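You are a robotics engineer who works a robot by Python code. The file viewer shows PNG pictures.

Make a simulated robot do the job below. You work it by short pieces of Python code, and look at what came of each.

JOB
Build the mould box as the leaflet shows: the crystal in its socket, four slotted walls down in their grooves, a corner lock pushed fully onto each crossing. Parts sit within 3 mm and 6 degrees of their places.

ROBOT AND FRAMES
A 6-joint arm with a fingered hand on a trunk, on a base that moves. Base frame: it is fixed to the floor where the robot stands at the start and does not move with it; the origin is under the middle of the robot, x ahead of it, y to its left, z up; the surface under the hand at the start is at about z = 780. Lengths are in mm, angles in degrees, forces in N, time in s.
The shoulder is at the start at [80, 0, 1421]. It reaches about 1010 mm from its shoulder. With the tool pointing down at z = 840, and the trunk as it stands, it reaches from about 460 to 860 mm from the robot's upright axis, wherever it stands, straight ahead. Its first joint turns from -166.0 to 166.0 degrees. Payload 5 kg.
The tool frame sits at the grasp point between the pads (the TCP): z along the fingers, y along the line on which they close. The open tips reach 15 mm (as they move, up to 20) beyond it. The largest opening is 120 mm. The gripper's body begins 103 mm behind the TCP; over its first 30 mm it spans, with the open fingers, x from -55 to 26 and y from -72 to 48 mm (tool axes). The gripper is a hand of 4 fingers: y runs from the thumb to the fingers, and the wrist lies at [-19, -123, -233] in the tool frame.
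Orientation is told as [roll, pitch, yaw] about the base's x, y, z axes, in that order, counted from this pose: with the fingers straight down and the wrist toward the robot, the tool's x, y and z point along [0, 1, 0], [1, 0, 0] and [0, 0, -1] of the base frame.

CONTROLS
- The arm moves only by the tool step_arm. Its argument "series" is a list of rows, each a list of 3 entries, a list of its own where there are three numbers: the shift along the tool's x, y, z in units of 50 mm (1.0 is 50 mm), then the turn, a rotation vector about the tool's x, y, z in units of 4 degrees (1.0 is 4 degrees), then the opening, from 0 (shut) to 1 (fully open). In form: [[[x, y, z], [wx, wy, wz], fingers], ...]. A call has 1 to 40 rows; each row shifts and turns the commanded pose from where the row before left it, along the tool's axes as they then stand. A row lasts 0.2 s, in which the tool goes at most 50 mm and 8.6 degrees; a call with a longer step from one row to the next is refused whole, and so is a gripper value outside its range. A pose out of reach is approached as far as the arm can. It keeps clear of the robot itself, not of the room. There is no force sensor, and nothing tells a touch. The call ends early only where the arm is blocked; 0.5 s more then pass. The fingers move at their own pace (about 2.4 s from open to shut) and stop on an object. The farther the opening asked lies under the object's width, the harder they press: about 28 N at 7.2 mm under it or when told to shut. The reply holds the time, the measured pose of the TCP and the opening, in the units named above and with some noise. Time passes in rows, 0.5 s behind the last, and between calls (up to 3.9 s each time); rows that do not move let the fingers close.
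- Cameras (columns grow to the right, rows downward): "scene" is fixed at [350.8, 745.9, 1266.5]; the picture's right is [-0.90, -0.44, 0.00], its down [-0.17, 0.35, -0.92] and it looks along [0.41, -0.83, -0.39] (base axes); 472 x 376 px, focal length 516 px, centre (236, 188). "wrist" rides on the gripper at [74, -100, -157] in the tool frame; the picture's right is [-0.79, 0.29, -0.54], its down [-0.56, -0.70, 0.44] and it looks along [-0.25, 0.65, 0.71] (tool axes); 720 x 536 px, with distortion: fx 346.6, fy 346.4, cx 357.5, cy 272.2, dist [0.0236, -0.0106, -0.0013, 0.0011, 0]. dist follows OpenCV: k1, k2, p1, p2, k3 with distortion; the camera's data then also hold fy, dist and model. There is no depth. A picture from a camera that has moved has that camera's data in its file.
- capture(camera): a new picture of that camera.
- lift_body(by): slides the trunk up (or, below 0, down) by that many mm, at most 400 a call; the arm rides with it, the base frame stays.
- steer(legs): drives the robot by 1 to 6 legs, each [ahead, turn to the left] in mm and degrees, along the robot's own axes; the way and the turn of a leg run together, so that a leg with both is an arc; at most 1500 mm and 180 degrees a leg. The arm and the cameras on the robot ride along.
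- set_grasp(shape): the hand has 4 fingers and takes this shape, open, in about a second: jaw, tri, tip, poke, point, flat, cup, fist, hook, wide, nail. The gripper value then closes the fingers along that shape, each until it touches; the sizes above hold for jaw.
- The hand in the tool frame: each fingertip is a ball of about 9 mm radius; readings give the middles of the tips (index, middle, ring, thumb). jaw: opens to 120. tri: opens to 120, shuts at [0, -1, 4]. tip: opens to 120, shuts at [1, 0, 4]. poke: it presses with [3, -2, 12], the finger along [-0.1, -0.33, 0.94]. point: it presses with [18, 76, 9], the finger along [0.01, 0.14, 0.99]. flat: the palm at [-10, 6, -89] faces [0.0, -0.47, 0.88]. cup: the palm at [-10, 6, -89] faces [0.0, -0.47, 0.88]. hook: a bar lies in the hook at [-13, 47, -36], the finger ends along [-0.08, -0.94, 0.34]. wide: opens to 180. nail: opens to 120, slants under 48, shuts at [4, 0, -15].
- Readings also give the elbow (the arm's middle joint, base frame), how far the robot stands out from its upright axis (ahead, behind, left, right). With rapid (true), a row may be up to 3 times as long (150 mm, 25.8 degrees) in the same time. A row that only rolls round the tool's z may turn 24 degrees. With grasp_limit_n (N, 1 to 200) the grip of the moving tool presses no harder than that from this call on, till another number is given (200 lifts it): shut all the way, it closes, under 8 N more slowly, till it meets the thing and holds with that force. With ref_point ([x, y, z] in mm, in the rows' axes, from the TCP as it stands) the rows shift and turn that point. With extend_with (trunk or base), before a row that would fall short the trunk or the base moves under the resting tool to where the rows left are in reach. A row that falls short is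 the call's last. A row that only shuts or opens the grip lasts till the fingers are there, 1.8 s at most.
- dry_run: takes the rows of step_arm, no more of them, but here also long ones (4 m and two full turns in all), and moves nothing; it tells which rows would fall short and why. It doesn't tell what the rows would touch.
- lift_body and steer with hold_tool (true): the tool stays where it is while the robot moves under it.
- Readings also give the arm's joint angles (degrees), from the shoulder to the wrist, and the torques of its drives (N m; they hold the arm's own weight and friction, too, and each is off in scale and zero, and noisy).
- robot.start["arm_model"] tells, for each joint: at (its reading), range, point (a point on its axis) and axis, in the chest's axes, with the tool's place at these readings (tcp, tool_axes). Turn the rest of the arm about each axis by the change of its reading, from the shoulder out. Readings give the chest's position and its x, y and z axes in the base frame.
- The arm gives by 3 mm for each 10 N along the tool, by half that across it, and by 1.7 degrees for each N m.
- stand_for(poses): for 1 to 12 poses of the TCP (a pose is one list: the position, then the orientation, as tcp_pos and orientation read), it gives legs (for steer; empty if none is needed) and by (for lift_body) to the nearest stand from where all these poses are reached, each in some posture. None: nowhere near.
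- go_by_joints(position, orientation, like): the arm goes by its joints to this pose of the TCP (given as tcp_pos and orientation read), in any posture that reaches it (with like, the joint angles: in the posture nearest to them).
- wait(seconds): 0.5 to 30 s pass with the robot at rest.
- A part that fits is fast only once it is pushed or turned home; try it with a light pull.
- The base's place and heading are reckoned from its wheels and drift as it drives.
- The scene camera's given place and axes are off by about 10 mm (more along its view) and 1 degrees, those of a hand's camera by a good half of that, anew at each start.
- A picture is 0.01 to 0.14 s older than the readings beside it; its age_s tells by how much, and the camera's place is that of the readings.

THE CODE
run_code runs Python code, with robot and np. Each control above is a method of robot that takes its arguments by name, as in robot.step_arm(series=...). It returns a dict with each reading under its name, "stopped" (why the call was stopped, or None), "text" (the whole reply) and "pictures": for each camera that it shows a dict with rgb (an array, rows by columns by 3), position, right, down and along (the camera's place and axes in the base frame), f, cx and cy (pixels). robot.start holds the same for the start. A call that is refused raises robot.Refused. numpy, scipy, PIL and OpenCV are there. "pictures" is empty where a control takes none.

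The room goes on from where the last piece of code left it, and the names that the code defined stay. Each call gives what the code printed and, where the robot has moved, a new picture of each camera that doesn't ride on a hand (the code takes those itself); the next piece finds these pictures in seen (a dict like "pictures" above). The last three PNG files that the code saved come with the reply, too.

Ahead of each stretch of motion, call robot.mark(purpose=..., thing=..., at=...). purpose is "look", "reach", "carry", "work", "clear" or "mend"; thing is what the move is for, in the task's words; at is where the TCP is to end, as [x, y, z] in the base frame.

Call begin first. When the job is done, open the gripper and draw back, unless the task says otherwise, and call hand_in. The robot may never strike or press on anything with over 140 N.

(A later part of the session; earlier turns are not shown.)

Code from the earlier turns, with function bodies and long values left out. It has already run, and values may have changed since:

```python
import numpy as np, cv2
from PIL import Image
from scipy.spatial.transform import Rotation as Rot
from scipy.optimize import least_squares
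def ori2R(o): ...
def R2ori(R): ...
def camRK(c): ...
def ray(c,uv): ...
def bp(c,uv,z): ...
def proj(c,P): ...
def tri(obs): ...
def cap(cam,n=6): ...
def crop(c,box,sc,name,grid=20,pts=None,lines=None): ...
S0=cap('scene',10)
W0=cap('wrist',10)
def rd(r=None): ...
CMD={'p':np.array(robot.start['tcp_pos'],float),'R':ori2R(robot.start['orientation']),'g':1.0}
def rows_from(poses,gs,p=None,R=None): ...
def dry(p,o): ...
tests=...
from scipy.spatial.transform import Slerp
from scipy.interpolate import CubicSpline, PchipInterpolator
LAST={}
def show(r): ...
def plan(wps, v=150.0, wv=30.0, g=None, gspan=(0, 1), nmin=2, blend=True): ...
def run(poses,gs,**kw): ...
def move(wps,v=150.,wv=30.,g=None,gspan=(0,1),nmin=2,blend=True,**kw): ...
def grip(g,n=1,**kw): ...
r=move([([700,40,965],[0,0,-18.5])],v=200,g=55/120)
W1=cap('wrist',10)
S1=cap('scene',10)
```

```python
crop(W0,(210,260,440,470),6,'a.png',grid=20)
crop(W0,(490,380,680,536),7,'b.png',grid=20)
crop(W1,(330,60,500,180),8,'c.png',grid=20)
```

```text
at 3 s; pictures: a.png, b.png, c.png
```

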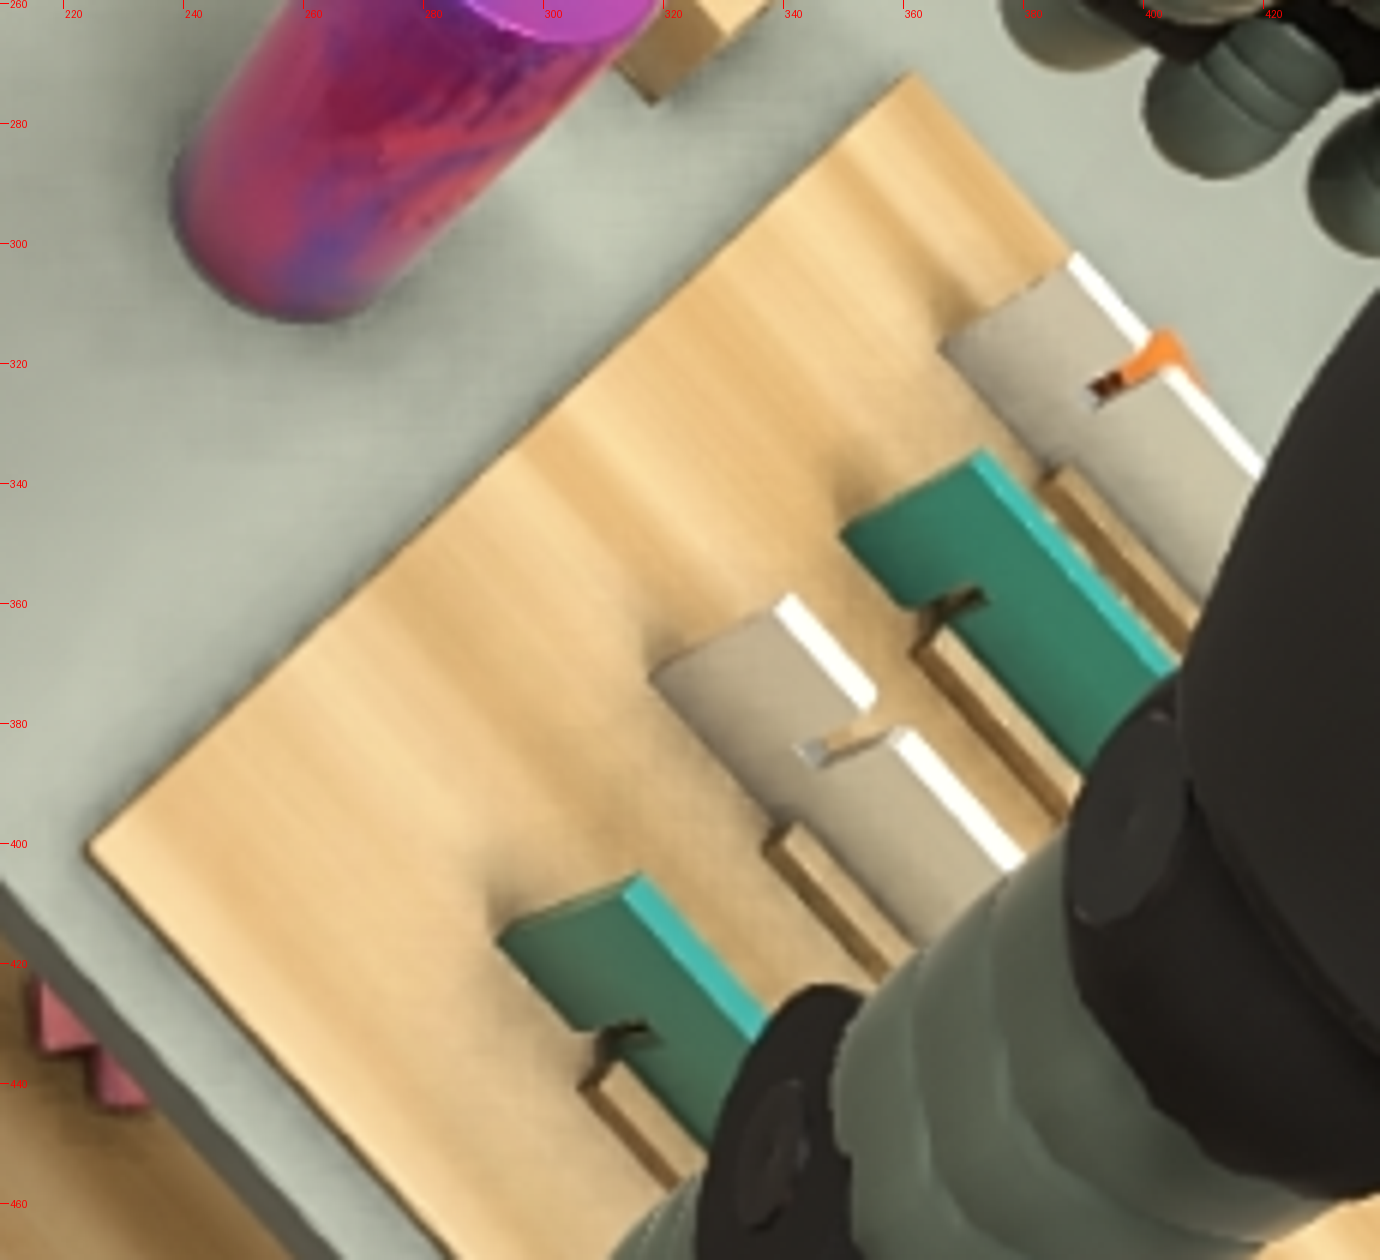

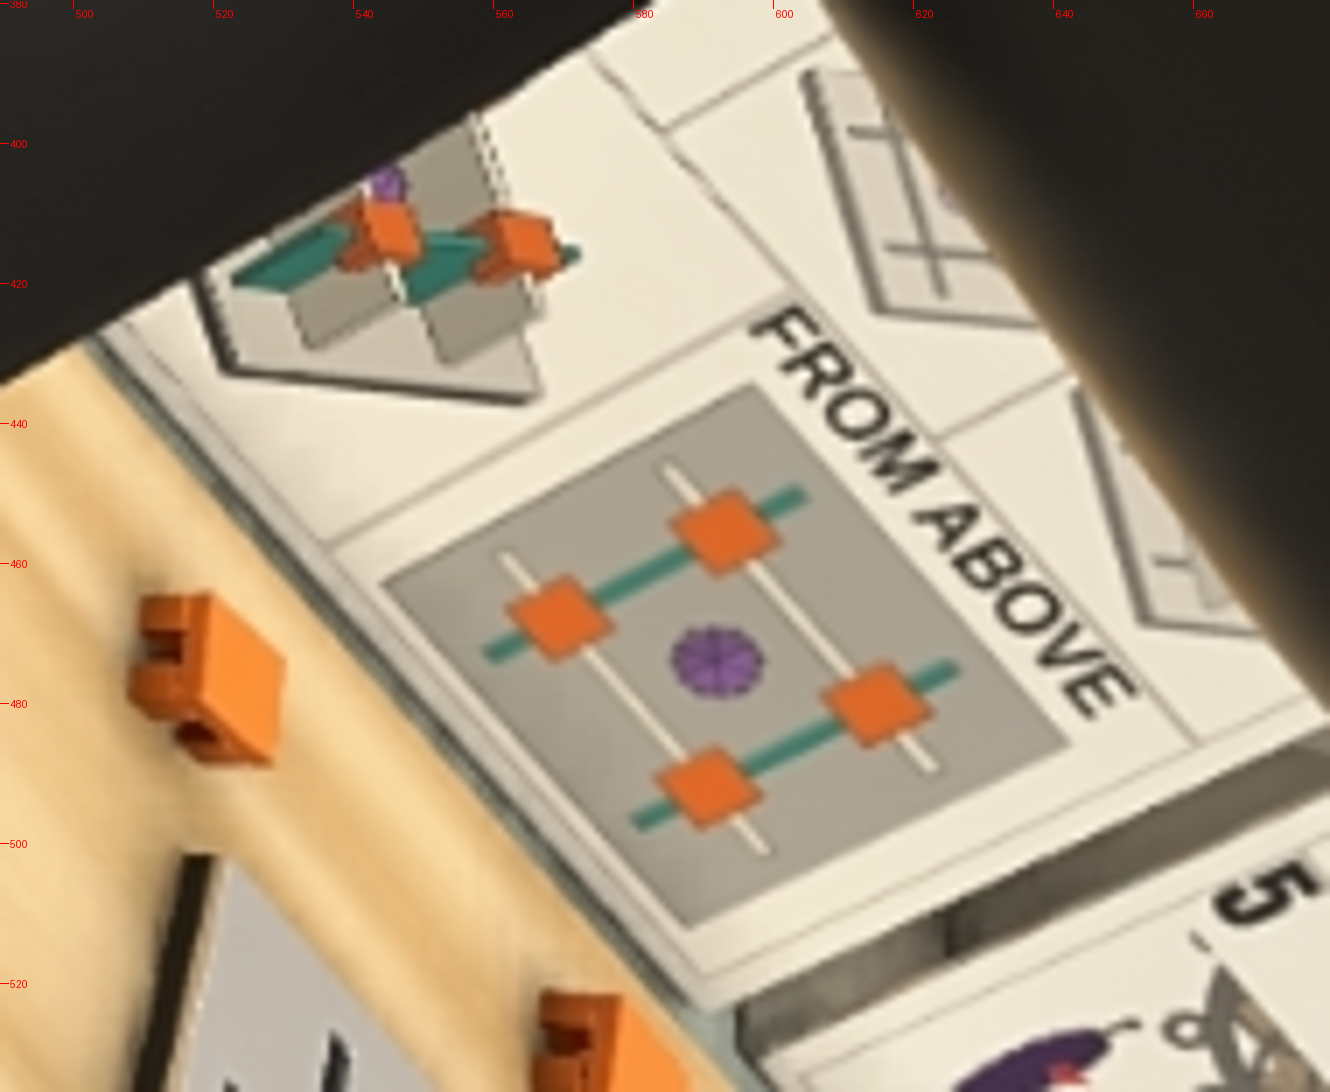

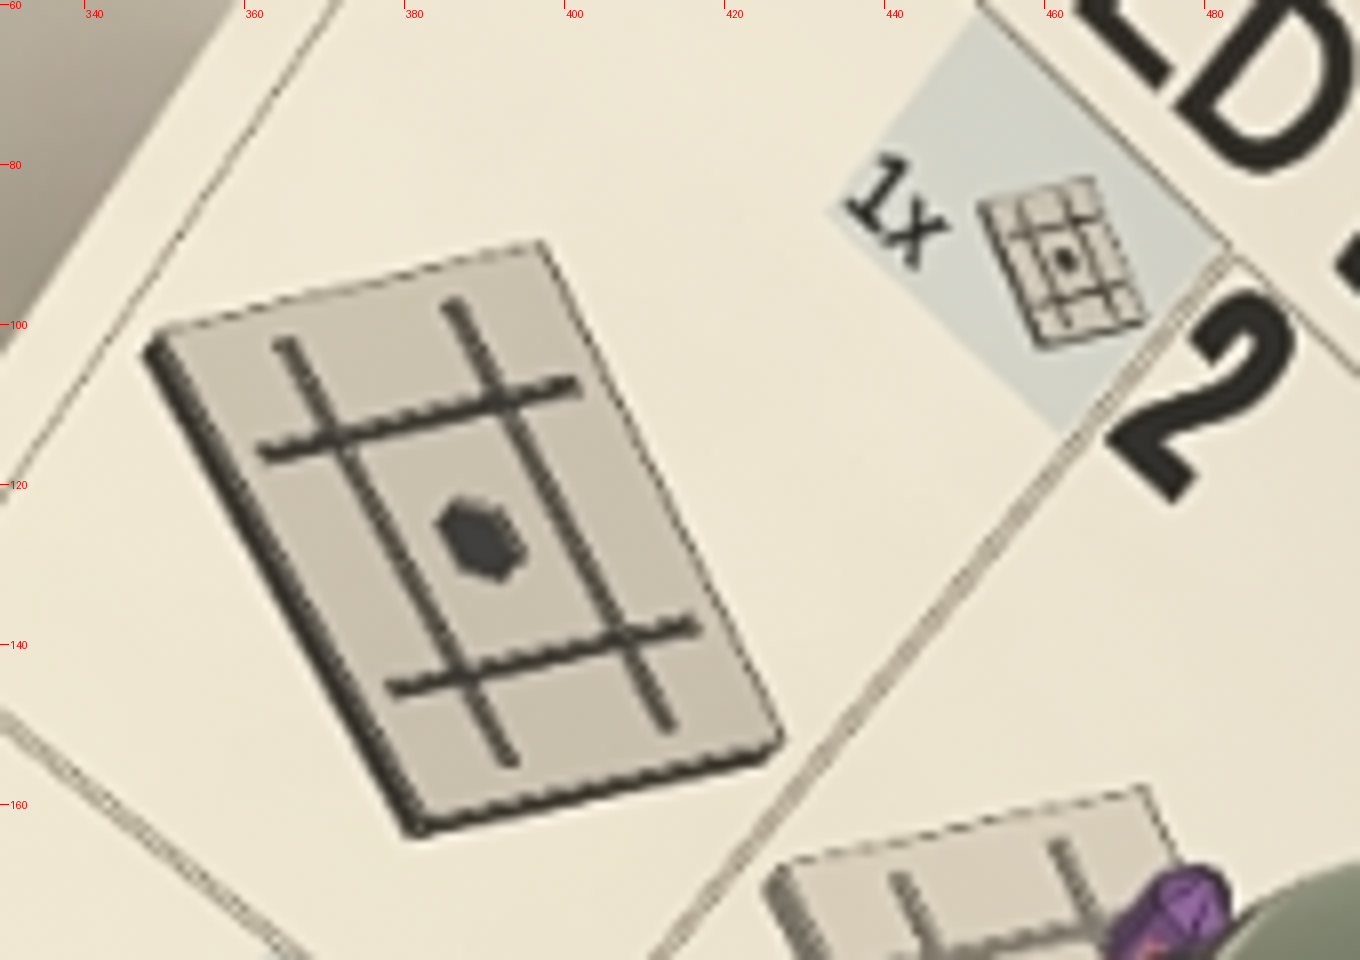

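```python
def cp(box,sc,d): return {k:(v[0]/sc+box[0]-.5,v[1]/sc+box[1]-.5) for k,v in d.items()}
OBS={'W1':{**cp((0,110),4.5,dict(ATLF=(196,187),ATLB=(224,169),ATRB=(1031,686),ATRF=(1014,706),ABRF=(944,831),ABLF=(230,402),BTRB=(744,916),BTRF=(722,946),BBRF=(682,1053),CTRB=(516,1341),CTRF=(485,1382),CBRF=(478,1433),bFL=(210,54))),
 **cp((350,430),7,dict(pFR=(997,347),bFR=(1338,124),xFL=(460,381),xFR=(793,555)))},
'W0':{**cp((210,260),6,dict(ATLF=(1067,264),ATLB=(1078,251),ABLF=(942,348),BTLF=(972,461),BTLB=(985,449),BBLF=(840,537),CTLF=(774,607),CTLB=(792,592),CBLF=(651,679),DTLF=(622,890),DTLB=(641,873),DBLF=(497,941),bFL=(912,70),bNL=(88,847))),**cp((490,380),7,dict(pFL=(226,857)))},
'S0':{**cp((80,200),7,dict(ATLF=(146,520),ATLB=(134,510),ABLF=(178,748),ATRF=(690,272),ATRB=(678,264),BTLF=(368,618),BTLB=(355,607),BBLF=(397,853),BTRF=(830,387),BTRB=(817,379),CTLF=(510,779),CTLB=(496,768),CBLF=(535,1025),CTRF=(1071,471),CTRB=(1056,461),DTLF=(778,903),DTLB=(762,888),DBLF=(797,1157),DTRF=(1247,615),DTRB=(1230,603),DBRF=(1246,853))),
 **cp((230,160),7,dict(pFL=(323,437),pFR=(642,272),pNR=(1146,458),pNL=(842,657),xFL=(541,434),xFR=(680,358),xNR=(925,451),xNL=(787,535),bFR=(640,143))),**cp((0,0),3,dict(bNR=(1322,660)))}}
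V={'W0':W0,'W1':W1,'S0':S0}
PR=dict(z0=780,L=128,H=55,T=6,Ax=816,Ay=172,Aa=-18.5,Bx=750,By=182,Ba=-18.5,Cx=692,Cy=213,Ca=-18.5,Dx=624,Dy=222,Da=-18.5,
 px=590,py=-187,pa=-18.5,pu=170,pv=150,ph=10,gu=90,gv=70,bx=670,by=-40,ba=-18.5,bu=310,bv=750)
for c in 'ws':
    for k in range(6): PR[f'{c}{k}']=0.
def Rz(a): return Rot.from_euler('z',a,degrees=True).as_matrix()
def corr(c,P=None):
    P=PR if P is None else P
    t='w' if 'dist' in c else 's'
    Rm,K,d=camRK(c)
    dR=Rot.from_rotvec([P[t+'3'],P[t+'4'],P[t+'5']],degrees=True).as_matrix()
    o=dict(c); o['position']=c['position']+Rm.T@np.array([P[t+'0'],P[t+'1'],P[t+'2']])
    R2=(Rm.T@dR).T; o['right'],o['down'],o['along']=R2
    if t=='s': o['f']=c['f']*(1+P.get('sf',0)/100)
    else: o['f']=c['f']*(1+P.get('wf',0)/100); o['fy']=c['fy']*(1+P.get('wf',0)/100)
    return o
def pt(n,P):
    if n[0] in 'ABCD':
        w=n[0]; l=np.array([P['T']/2*(1 if n[3]=='B' else -1),P['L']/2*(1 if n[2]=='L' else -1),P['H'] if n[1]=='T' else 0])
        return np.array([P[w+'x'],P[w+'y'],P['z0']])+Rz(P[w+'a'])@l
    su=1 if n[1]=='F' else -1; sv=1 if n[2]=='L' else -1
    if n[0]=='b': return np.array([P['bx'],P['by'],P['z0']])+Rz(P['ba'])@[su*P['bu']/2,sv*P['bv']/2,0]
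    a,b=(P['pu'],P['pv']) if n[0]=='p' else (P['gu'],P['gv'])
    return np.array([P['px'],P['py'],P['z0']+P['ph']])+Rz(P['pa'])@[su*a/2,sv*b/2,0]
def priors(P):
    return [P['w0']/4,P['w1']/4,P['w2']/4,P['w3']/.5,P['w4']/.5,P['w5']/.5,P['s0']/8,P['s1']/8,P['s2']/15,P['s3'],P['s4'],P['s5']]
def solve(fun,keys,P=None,loss='linear',fs=1,verbose=True):
    P=PR if P is None else P
    f=lambda x: fun({**P,**dict(zip(keys,x))})
    s=least_squares(f,[P[k] for k in keys],loss=loss,f_scale=fs,x_scale=1.0)
    P.update(dict(zip(keys,map(float,s.x))))
    sd=np.sqrt(np.diag(np.linalg.pinv(s.jac.T@s.jac)))
    if verbose: print('rms',np.sqrt(np.mean(s.fun**2)).round(2),len(s.fun),' '.join(f'{k}={x:.2f}({e:.2f})' for k,x,e in zip(keys,s.x,sd)))
    return s
def f_pts(P):
    r=[]
    for v,o in OBS.items():
        c=corr(V[v],P); r+=list(((proj(c,[pt(n,P) for n in o])-np.array(list(o.values())))/.4).ravel())
    return np.array(r+priors(P))
s=solve(f_pts,list(PR))
```

```text
rms 6.5 138 z0=793.12(3.89) L=141.02(0.57) H=60.54(0.36) T=5.23(0.15) Ax=813.38(4.07) Ay=179.40(4.03) Aa=-18.02(0.24) Bx=751.05(3.84) By=204.23(3.85) Ba=-15.62(0.26) Cx=691.95(3.64) Cy=217.47(3.67) Ca=-18.00(0.24) Dx=630.67(3.46) Dy=232.78(3.49) Da=-15.07(0.29) px=591.55(3.27) py=-139.53(3.42) pa=-17.29(0.29) pu=170.29(1.02) pv=147.45(1.15) ph=18.39(1.02) gu=84.35(0.73) gv=65.61(0.69) bx=660.58(3.51) by=3.31(3.51) ba=-18.29(0.21) bu=301.42(1.20) bv=691.38(3.02) w0=-5.09(3.42) w1=-3.02(3.43) w2=6.88(3.55) w3=-0.51(0.14) w4=-0.37(0.13) w5=-0.27(0.17) s0=0.25(3.84) s1=-26.78(3.76) s2=-6.40(4.00) s3=-1.60(0.11) s4=-0.88(0.20) s5=-0.45(0.13)
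at 3 s; pictures: none, as the robot has not moved
```

```python
def report():
    for v,o in OBS.items():
        c=corr(V[v]); print(v,{n:tuple((proj(c,pt(n,PR))[0]-o[n]).round(1)) for n in o if np.linalg.norm(proj(c,pt(n,PR))[0]-o[n])>.7})
report()
names=set(n for o in OBS.values() for n in o)
for n in sorted(names):
    ob=[(V[v],np.array(o[n])) for v,o in OBS.items() if n in o]
    if len(ob)>1:
        P_,e=tri(ob); print(n,P_,np.array(e))
```

```text
W1 {'ATLF': (np.float64(0.9), np.float64(0.2)), 'ATLB': (np.float64(0.9), np.float64(0.7)), 'ATRB': (np.float64(-3.9), np.float64(-3.0)), 'ATRF': (np.float64(-3.6), np.float64(-3.1)), 'ABRF': (np.float64(-4.5), np.float64(-2.3)), 'ABLF': (np.float64(1.3), np.float64(1.7)), 'BTRB': (np.float64(5.6), np.float64(4.0)), 'BTRF': (np.float64(6.0), np.float64(3.4)), 'BBRF': (np.float64(4.3), np.float64(3.4)), 'CTRB': (np.float64(-2.6), np.float64(-1.2)), 'CTRF': (np.float64(-2.4), np.float64(-1.7)), 'CBRF': (np.float64(-2.4), np.float64(-1.6)), 'bFL': (np.float64(-1.3), np.float64(-2.1)), 'xFR': (np.float64(0.6), np.float64(0.5))}
W0 {'ATLF': (np.float64(3.0), np.float64(1.7)), 'ATLB': (np.float64(2.8), np.float64(1.9)), 'ABLF': (np.float64(1.0), np.float64(1.3)), 'BTLF': (np.float64(-7.0), np.float64(-4.3)), 'BTLB': (np.float64(-7.3), np.float64(-4.8)), 'BBLF': (np.float64(-7.8), np.float64(-4.4)), 'CTLF': (np.float64(5.2), np.float64(3.3)), 'CTLB': (np.float64(4.5), np.float64(2.9)), 'CBLF': (np.float64(2.9), np.float64(2.0)), 'DTLB': (np.float64(-0.6), np.float64(-0.6)), 'DBLF': (np.float64(-1.4), np.float64(-0.7)), 'bFL': (np.float64(2.1), np.float64(0.2)), 'bNL': (np.float64(2.0), np.float64(1.4)), 'pFL': (np.float64(-0.4), np.float64(-0.6))}
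S0 {'ATLF': (np.float64(3.6), np.float64(-2.2)), 'ATLB': (np.float64(3.5), np.float64(-2.1)), 'ABLF': (np.float64(3.1), np.float64(-2.1)), 'ATRF': (np.float64(-1.1), np.float64(0.3)), 'ATRB': (np.float64(-1.3), np.float64(0.4)), 'BTLF': (np.float64(-4.2), np.float64(4.6)), 'BTLB': (np.float64(-4.6), np.float64(4.7)), 'BBLF': (np.float64(-4.9), np.float64(5.1)), 'BTRF': (np.float64(1.9), np.float64(-0.8)), 'BTRB': (np.float64(1.5), np.float64(-0.9)), 'CTLF': (np.float64(2.9), np.float64(-2.1)), 'CTLB': (np.float64(2.6), np.float64(-2.2)), 'CBLF': (np.float64(2.1), np.float64(-2.2)), 'CTRF': (np.float64(-2.6), np.float64(1.4)), 'CTRB': (np.float64(-2.8), np.float64(1.5)), 'DTLF': (np.float64(-1.1), np.float64(1.9)), 'DTLB': (np.float64(-1.6), np.float64(2.2)), 'DBLF': (np.float64(-2.2), np.float64(1.9)), 'DTRF': (np.float64(2.7), np.float64(-4.3)), 'DTRB': (np.float64(2.4), np.float64(-4.0)), 'DBRF': (np.float64(2.0), np.float64(-4.9)), 'pFL': (np.float64(0.5), np.float64(-0.6)), 'pNR': (np.float64(-1.0), np.float64(0.0)), 'xFR': (np.float64(-0.7), np.float64(0.2)), 'xNR': (np.float64(-0.1), np.float64(0.7)), 'xNL': (np.float64(0.5), np.float64(0.7)), 'bNR': (np.float64(0.0), np.float64(2.6))}
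ABLF [831.28 244.76 796.04] [4.58 3.64 6.03]
ATLB [836.44 244.   855.03] [5.01 3.81 6.19]
ATLF [831.49 245.65 854.55] [4.89 3.68 5.95]
ATRB [787.03 102.74 854.62] [7.1  3.59]
ATRF [782.23 104.67 854.31] [6.88 3.45]
BBLF [772.16 245.38 783.6 ] [4.33 4.37]
BTLB [777.95 244.08 843.62] [4.5  4.38]
BTLF [772.88 246.44 843.79] [4.56 4.42]
BTRB [730.19 134.88 853.45] [8.67 3.92]
BTRF [725.25 136.51 853.14] [7.96 3.56]
CBLF [713.81 278.18 783.15] [4.46 4.3 ]
CTLB [719.18 277.51 843.33] [4.98 4.61]
CTLF [713.37 280.77 844.66] [4.92 4.52]
CTRB [664.96 143.22 852.6 ] [9.74 3.74]
CTRF [659.97 145.04 852.26] [9.24 3.5 ]
DBLF [646.83 287.74 782.89] [4.59 4.03]
DTLB [652.47 286.38 842.71] [4.63 3.87]
DTLF [647.83 288.64 842.5 ] [4.79 3.98]
bFL [914.14 281.77 797.28] [1.18 0.62]
bFR [ 692.87 -410.48  783.3 ] [4.43 2.17]
pFL [ 705.77 -148.43  784.19] [2.84 1.8 ]
pFR [ 645.76 -263.22  802.26] [4.47 2.01]
xFL [ 636.1  -139.03  804.27] [4.72 2.09]
xFR [ 615.8  -206.25  803.12] [4.8  2.05]
at 3 s; pictures: none, as the robot has not moved
```

```python
PR['Lw']=149.;PR['Lt']=128.;PR.pop('L')
_pt=pt
def pt(n,P):
    if n[0] in 'ABCD': return _pt(n,{**P,'L':P['Lw'] if n[0] in 'AC' else P['Lt']})
    return _pt(n,P)
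s=solve(f_pts,list(PR)); report()
```

```text
rms 0.7 138 z0=793.51(3.89) H=59.26(0.36) T=5.41(0.15) Ax=814.55(4.10) Ay=179.46(4.06) Aa=-18.32(0.24) Bx=752.93(3.88) By=199.71(3.87) Ba=-18.31(0.28) Cx=691.37(3.67) Cy=219.79(3.68) Ca=-18.47(0.24) Dx=630.20(3.49) Dy=240.08(3.52) Da=-18.16(0.31) px=592.29(3.31) py=-144.52(3.44) pa=-18.18(0.29) pu=172.60(1.03) pv=149.75(1.16) ph=12.45(1.01) gu=82.58(0.73) gv=65.59(0.69) bx=661.18(3.54) by=5.96(3.52) ba=-18.36(0.21) bu=302.54(1.21) bv=692.93(3.04) w0=-1.24(3.42) w1=0.92(3.44) w2=2.64(3.54) w3=0.17(0.14) w4=-0.67(0.14) w5=0.08(0.17) s0=-0.93(3.85) s1=-12.45(3.75) s2=-3.15(4.01) s3=-0.80(0.10) s4=-0.71(0.20) s5=0.51(0.13) Lw=149.74(0.62) Lt=124.73(0.56)
W1 {}
W0 {'bFL': (np.float64(0.8), np.float64(0.4))}
S0 {'pNR': (np.float64(0.1), np.float64(-0.7)), 'bFR': (np.float64(-1.1), np.float64(-0.1))}
at 3 s; pictures: none, as the robot has not moved
```

```python
# nominal mount from start
def tool_of(r): return np.array(r['tcp_pos'],float),ori2R(r['orientation'])
ms=[]
for c,r in [(W0,robot.start),(W1,LAST['r'])]:
    p,R=tool_of(r); Rm,_,_=camRK(c)
    ms.append((R.T@(c['position']-p),Rm@R)); print(ms[-1][0],'\n',np.round(ms[-1][1],4).tolist())
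MT=np.mean([m[0] for m in ms],0); MR=Rot.from_matrix([m[1].T*1 for m in ms]).mean().as_matrix().T
def toolcam(c,P=None):
    o=dict(c); o['position']=MT; o['right'],o['down'],o['along']=MR
    return corr(o,P)
def toolpose(c):
    Rm,_,_=camRK(c); R=Rm.T@MR; return c['position']-R@MT,R
def ballring(c,C,rad,n=40):
    C=np.array(C,float); d=C-c['position']; D=np.linalg.norm(d); d/=D
    a=np.cross(d,[0,0,1.]);a/=np.linalg.norm(a);b=np.cross(d,a)
    t=np.linspace(0,2*np.pi,n)
    return proj(c,C-d*rad**2/D+rad*np.sqrt(1-(rad/D)**2)*(np.outer(np.cos(t),a)+np.outer(np.sin(t),b)))
tc=toolcam(W1)
crop(W1,(310,230,450,460),5,'a.png',lines=[ballring(tc,t,9) for t in LAST['r']['fingertips']])
crop(W0,(290,220,470,536),4,'b.png',lines=[ballring(tc,t,9) for t in robot.start['fingertips']])
```

```text
[  73.07  -98.07 -159.  ] 
 [[-0.7891, 0.2876, -0.5428], [-0.5595, -0.7014, 0.4416], [-0.2538, 0.6521, 0.7144]]
[  73.21  -99.34 -158.05] 
 [[-0.7892, 0.2883, -0.5423], [-0.5596, -0.7014, 0.4414], [-0.2531, 0.6519, 0.7149]]
at 3 s; pictures: a.png, b.png
```

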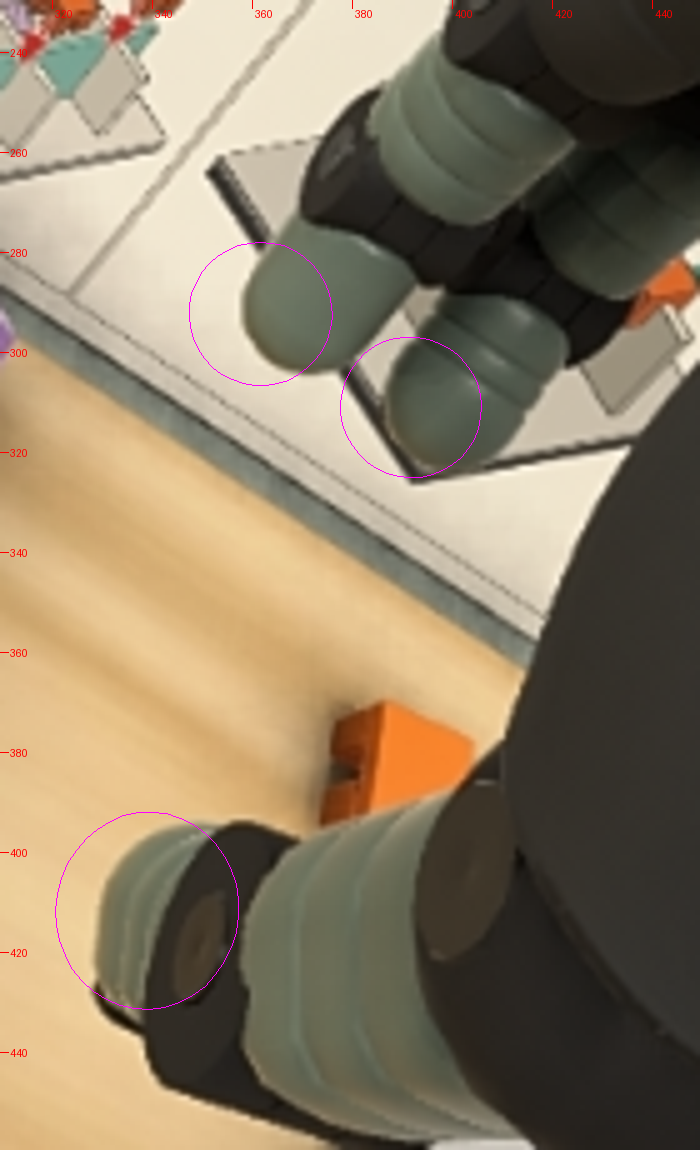

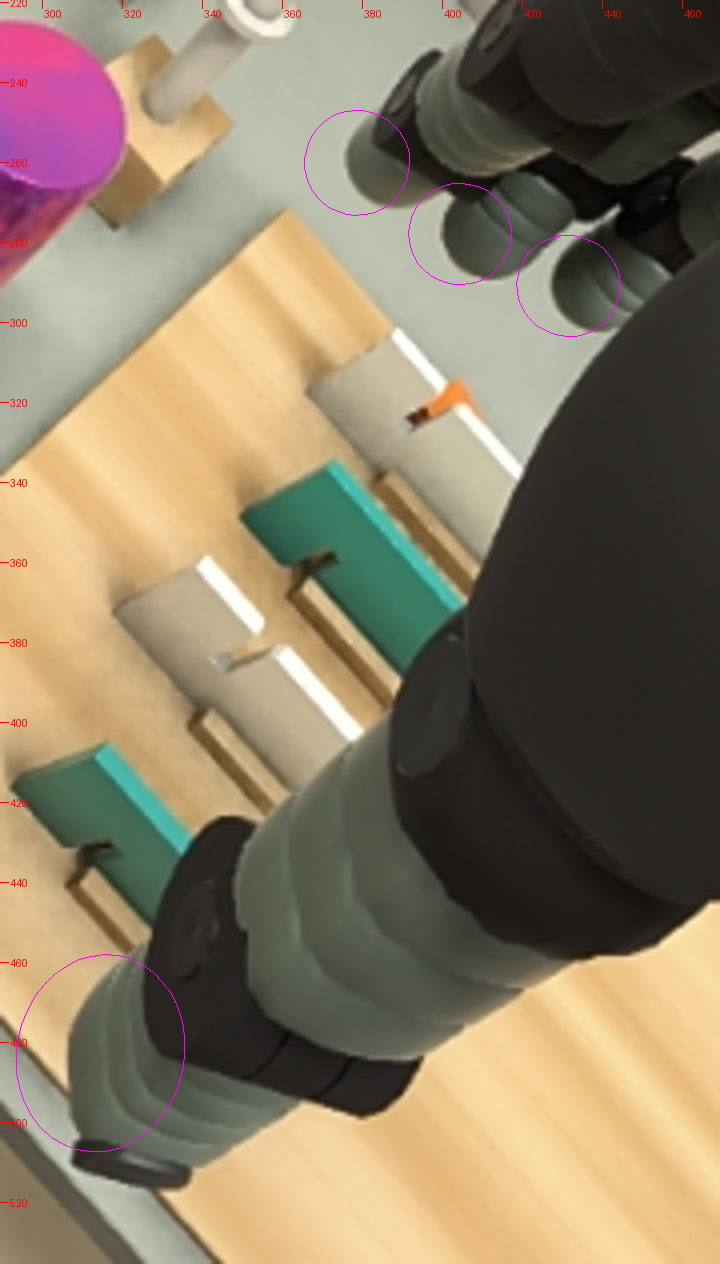

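```python
R1=LAST['r']
def tipsW(r):
    p,R=tool_of(r); return [p+R@np.array(t) for t in r['fingertips']]
crop(S0,(95,130,265,230),8,'a.png',lines=[ballring(corr(S0),t,9) for t in tipsW(robot.start)])
crop(S1,(200,120,290,195),12,'b.png',lines=[ballring(corr(S1),t,9) for t in tipsW(R1)])
```

```text
at 3 s; pictures: a.png, b.png
```

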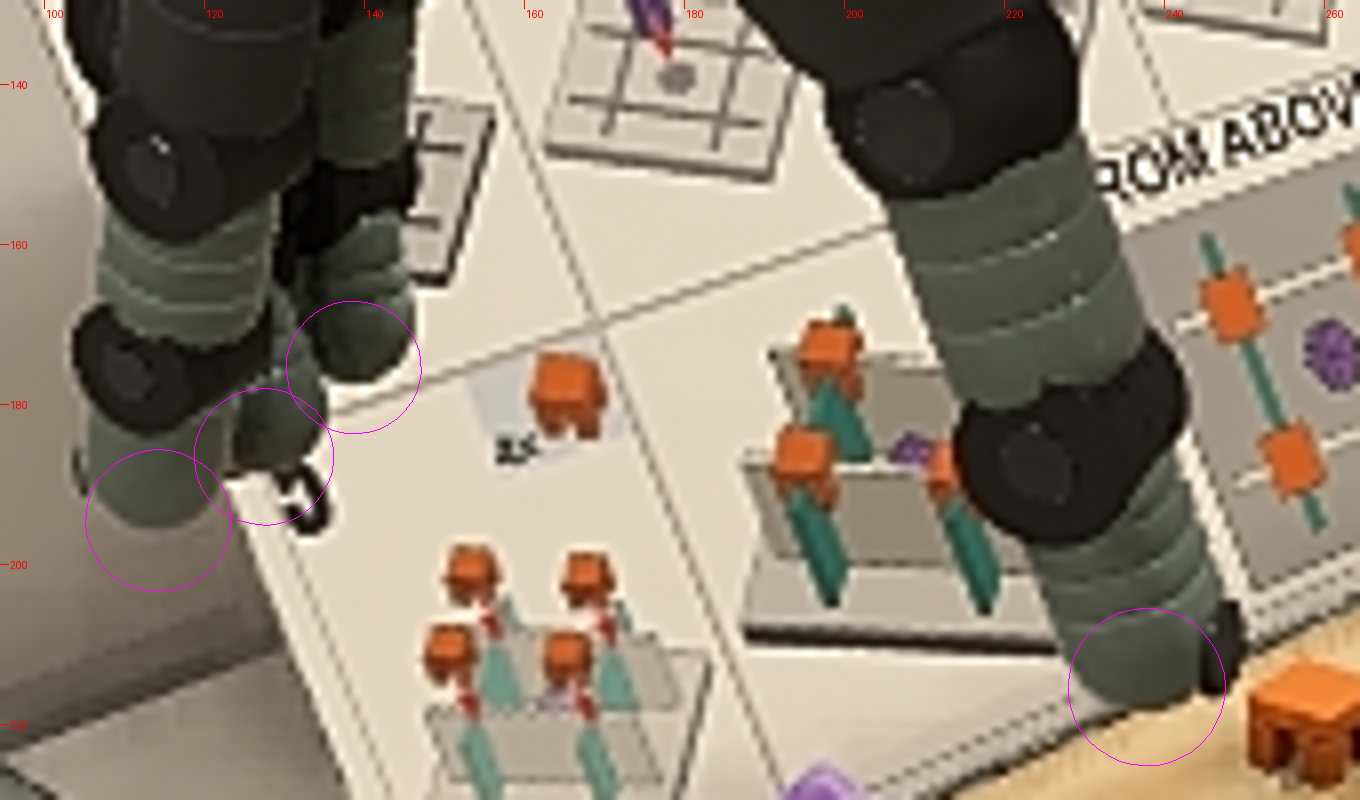

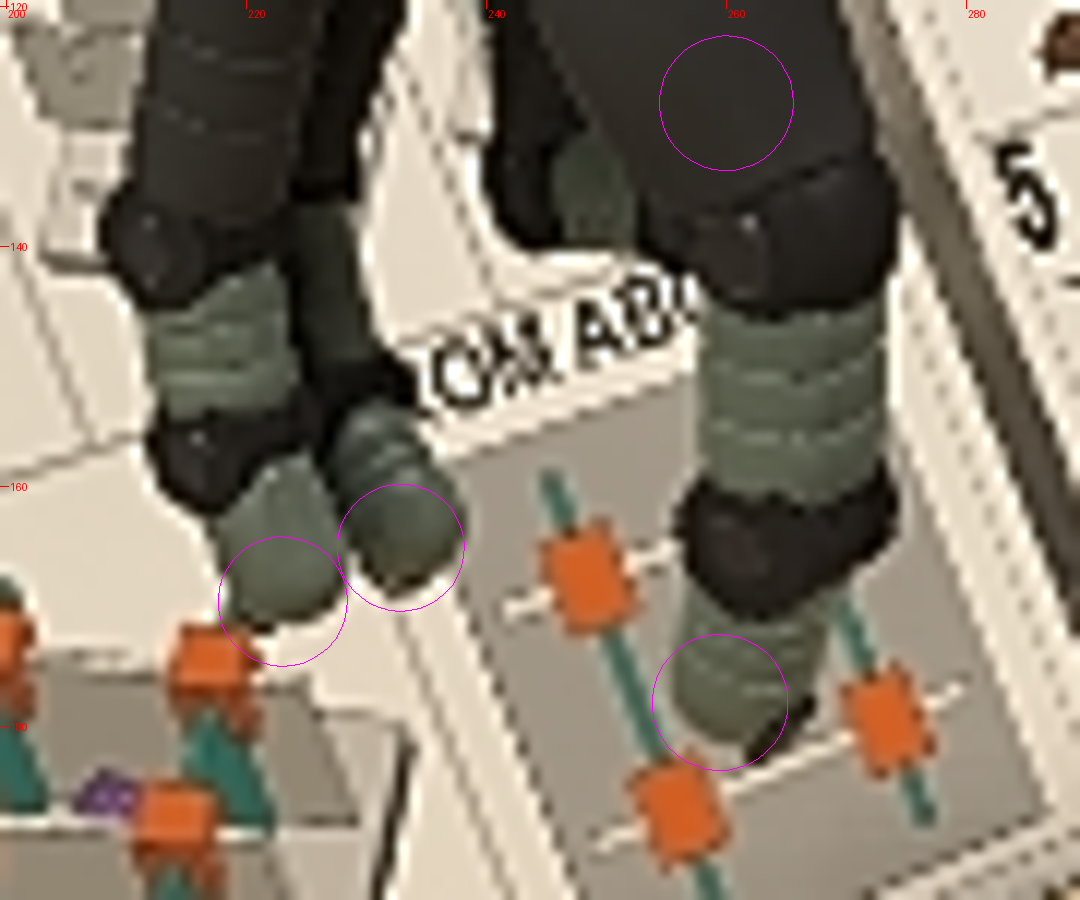

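```python
V['S1']=S1
TIPS=[('S0',robot.start,cp((95,130),8,{0:(155,460),2:(358,325),3:(1140,637)})),
('S1',R1,cp((200,120),12,{0:(282,565),1:(402,528),3:(735,680)})),
('W1',R1,cp((310,230),5,{0:(312,305),1:(452,407),3:(188,925)})),
('W0',robot.start,cp((290,220),4,{0:(395,158),1:(493,229),2:(601,283),3:(150,1055)}))]
PR['tz']=0.
def f_tips(P):
    r=[]
    for v,rr,o in TIPS:
        c=corr(V[v],P); p,R=tool_of(rr)
        for i,uv in o.items():
            X=p+R@(np.array(rr['fingertips'][i])+[0,0,P['tz']])
            r+=list((proj(c,X)[0]-uv)*np.linalg.norm(X-c['position'])/c['f']/1.2)
    return np.array(r+[P['tz']/1.5])
s=solve(lambda P:np.r_[f_pts(P),f_tips(P)],list(PR)); report(); print(f_tips(PR)*1.2)
```

```text
rms 0.77 165 z0=790.09(1.63) H=59.30(0.29) T=5.43(0.15) Ax=813.58(0.81) Ay=183.42(0.89) Aa=-18.10(0.14) Bx=751.93(0.77) By=203.47(0.82) Ba=-18.06(0.20) Cx=690.32(0.73) Cy=223.33(0.75) Ca=-18.22(0.14) Dx=629.01(0.70) Dy=243.42(0.76) Da=-17.97(0.25) px=592.54(0.54) py=-141.17(1.35) pa=-17.99(0.22) pu=172.57(0.81) pv=149.58(0.86) ph=12.84(0.98) gu=82.61(0.68) gv=65.59(0.64) bx=660.86(0.65) by=9.10(1.07) ba=-18.13(0.10) bu=302.41(0.57) bv=693.13(1.21) w0=-5.92(0.91) w1=1.51(0.80) w2=3.31(1.40) w3=0.21(0.09) w4=-0.77(0.10) w5=-0.11(0.10) s0=0.94(1.25) s1=-6.77(1.73) s2=-4.91(1.40) s3=-0.71(0.09) s4=-0.91(0.09) s5=0.45(0.10) Lw=149.64(0.27) Lt=124.66(0.31) tz=-0.64(1.39)
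W1 {}
W0 {'bFL': (np.float64(0.9), np.float64(0.3))}
S0 {'pNR': (np.float64(0.1), np.float64(-0.7)), 'bFR': (np.float64(-1.0), np.float64(0.1))}
[ 0.88  2.12 -0.12  0.29  0.5   0.11  1.31  0.14  1.08 -2.1  -1.05 -2.   -0.47 -0.19  0.76 -1.14  1.76 -2.76 -1.56  0.72 -0.85  0.9  -0.76  0.69
 -1.11  0.05 -0.51]
at 3 s; pictures: none, as the robot has not moved
```

```python
cw=corr(W1);cs=corr(S0)
o=cp((260,270),16,dict(b1=(250,545),b2=(333,740),b3=(550,775),s0=(540,195),s5=(757,250),s4=(852,440),s3=(735,610),s2=(520,560),s1=(430,360),ap=(745,310)))
print(bp(cw,[o['b1'],o['b2'],o['b3']],PR['z0']))
os_=cp((80,200),7,dict(ap=(826,177)))
print(tri([(cw,np.array(o['ap'])),(cs,np.array(os_['ap']))]))
PR.update(kx=790,ky=20,ka=-18,kr=14,kh=33,kH=48)
def kpt(n,P):
    if n=='ap': return np.array([P['kx'],P['ky'],P['z0']+P['kH']])
    a=np.radians(P['ka']+60*int(n[1]))
    return np.array([P['kx']+P['kr']*np.cos(a),P['ky']+P['kr']*np.sin(a),P['z0']+(P['kh'] if n[0]=='s' else 0)])
PR['ka']=40
def fk(P): return np.r_[(proj(cw,[kpt(n,P) for n in o])-np.array(list(o.values()))).ravel(),(proj(cs,kpt('ap',P))[0]-os_['ap'])]/.5
solve(fk,['kx','ky','ka','kr','kh','kH'])
def klines(c,P): 
    L=[]
    for i in range(6):
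        j=(i+1)%6
        for a,b in [(f'b{i}',f'b{j}'),(f's{i}',f's{j}'),(f'b{i}',f's{i}'),(f's{i}','ap')]: L.append(proj(c,[kpt(a,P),kpt(b,P)]))
    return L
crop(W1,(260,270,330,330),14,'a.png',grid=10,lines=klines(cw,PR))
crop(S0,(180,215,220,255),20,'b.png',grid=10,lines=klines(cs,PR))
# top view of the plate
def topview(c,z,cen,half,ang,sc=5,name=None):
    n=int(2*half*sc); g=(np.arange(n)+.5)/sc-half
    uu,vv=np.meshgrid(-g,-g,indexing='ij')
    Pw=np.stack([uu,vv,0*uu],-1).reshape(-1,3)@Rz(ang).T+[cen[0],cen[1],z]
    m=proj(c,Pw).reshape(n,n,2).astype(np.float32)
    im=cv2.remap(c['rgb'],m[...,0],m[...,1],cv2.INTER_CUBIC)
    if name: Image.fromarray(im).save(name)
    return im
Image.fromarray(np.hstack([topview(c,PR['z0']+PR['ph'],(PR['px'],PR['py']),100,PR['pa'],3.5) for c in (cs,cw)])).save('c.png')
# leaflet corners
for uv in [(240.7,240.5)]: print('leaflet foot',bp(cw,[uv],PR['z0']-6))
print('top', tri([(cs,np.array((89,103.))),(corr(W1),np.array((411,-15.)))]))
```

```text
[[797.65  47.72 790.09]
 [785.59  39.87 790.09]
 [787.32  24.63 790.09]]
(array([799.42,  32.68, 834.69]), [np.float64(0.410483252819748), np.float64(0.2226675889489321)])
rms 0.57 22 kx=799.23(0.32) ky=33.43(0.25) ka=35.45(0.74) kr=14.74(0.21) kh=30.95(0.65) kH=45.44(0.75)
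leaflet foot [[864.15  97.3  784.09]]
top (array([1006.39,   50.22, 1038.51]), [np.float64(3.350561447916573), np.float64(8.598637952301926)])
at 3 s; pictures: a.png, b.png, c.png
```

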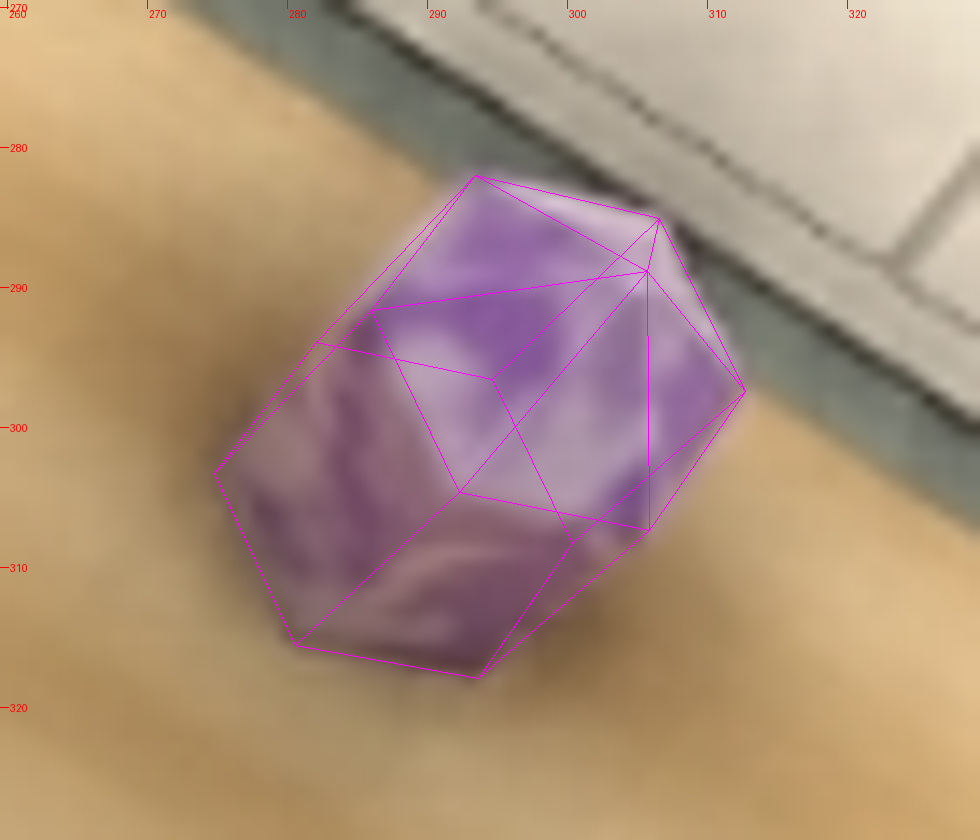

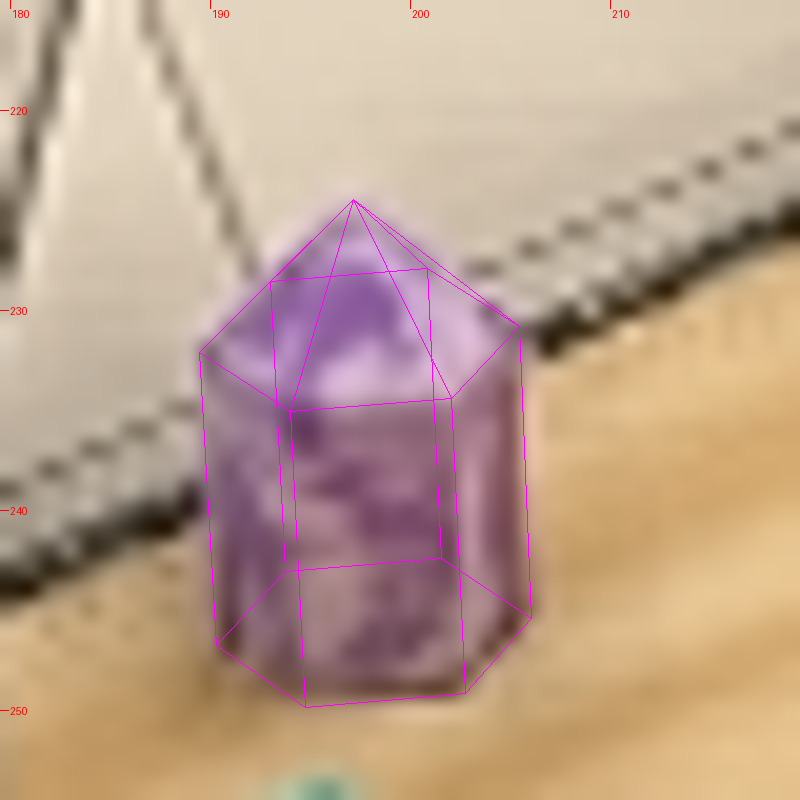

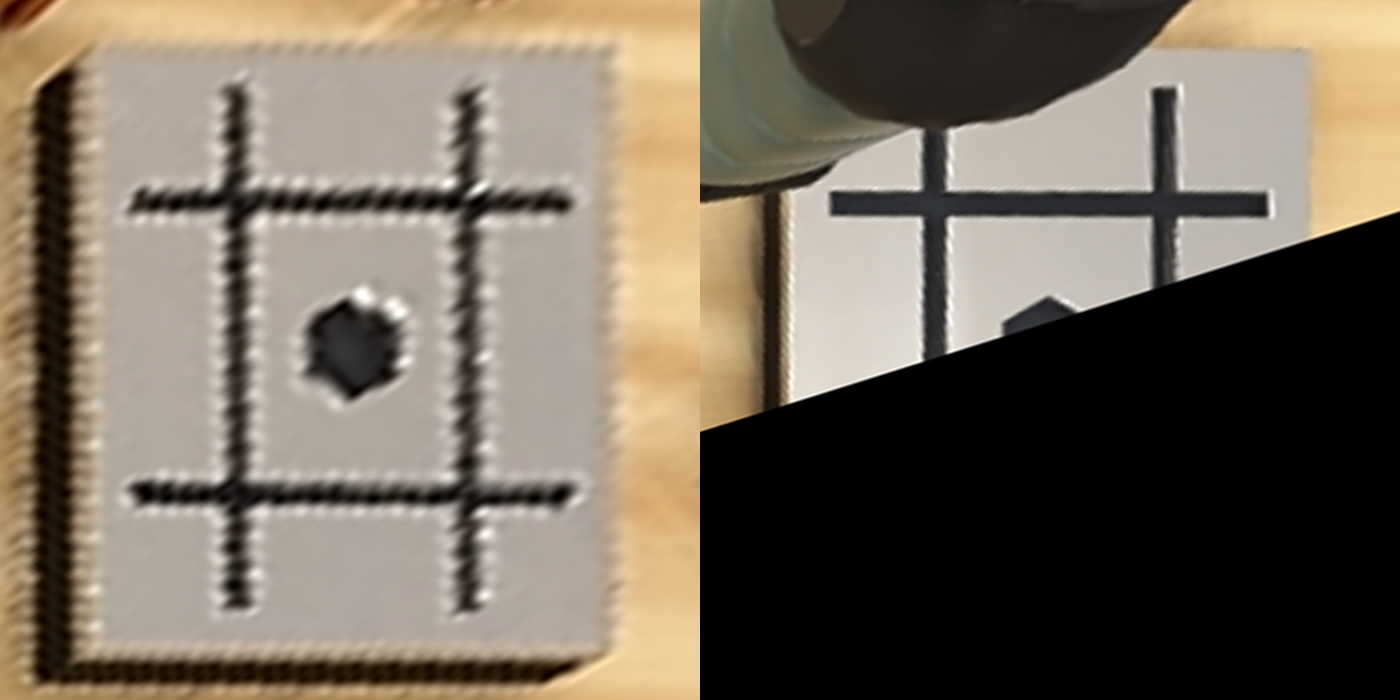

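```python
RD={'W0':robot.start,'W1':R1}
def snap(i,n=8,scene=True):
    V[f'W{i}']=cap('wrist',n); RD[f'W{i}']=LAST['r']
    if scene: V[f'S{i}']=cap('scene',n)
    p,R=tool_of(LAST['r']); c=V[f'W{i}']
    print('mount',R.T@(c['position']-p))
    return c
robot.mark(purpose='reach',thing='crystal',at=[799,33,817])
r=move([([798,33.4,868],[0,0,5.4])],v=150,g=46/120)
c=snap(2)
crop(c,(0,0,720,536),2,'a.png',grid=50,lines=klines(corr(c),PR))
crop(c,(230,290,400,440),7,'b.png',grid=20,lines=klines(corr(c),PR)+[ballring(toolcam(c),t,9) for t in r['fingertips']])
```

```text
t 5.1 tcp [795.7, 32.9, 868.9] ori [0.1, 0.4, 5.2] w 46.2 stopped None
  cmd [798.   33.4 868. ] [0.  0.  5.4] tips [[11.6, 32.0, 5.5], [-11.5, 32.3, 4.4], [-33.3, -7.3, -64.6], [0.7, -32.6, 3.3]]
  q [-0.2, 33.3, 0.0, 63.4, 3.5, -60.3, -5.8] tau [-1.09, 25.54, -1.61, 9.46, 0.31, 1.64, -0.12]
mount [  73.17  -99.21 -158.18]
at 5 s; pictures: scene, a.png, b.png
```

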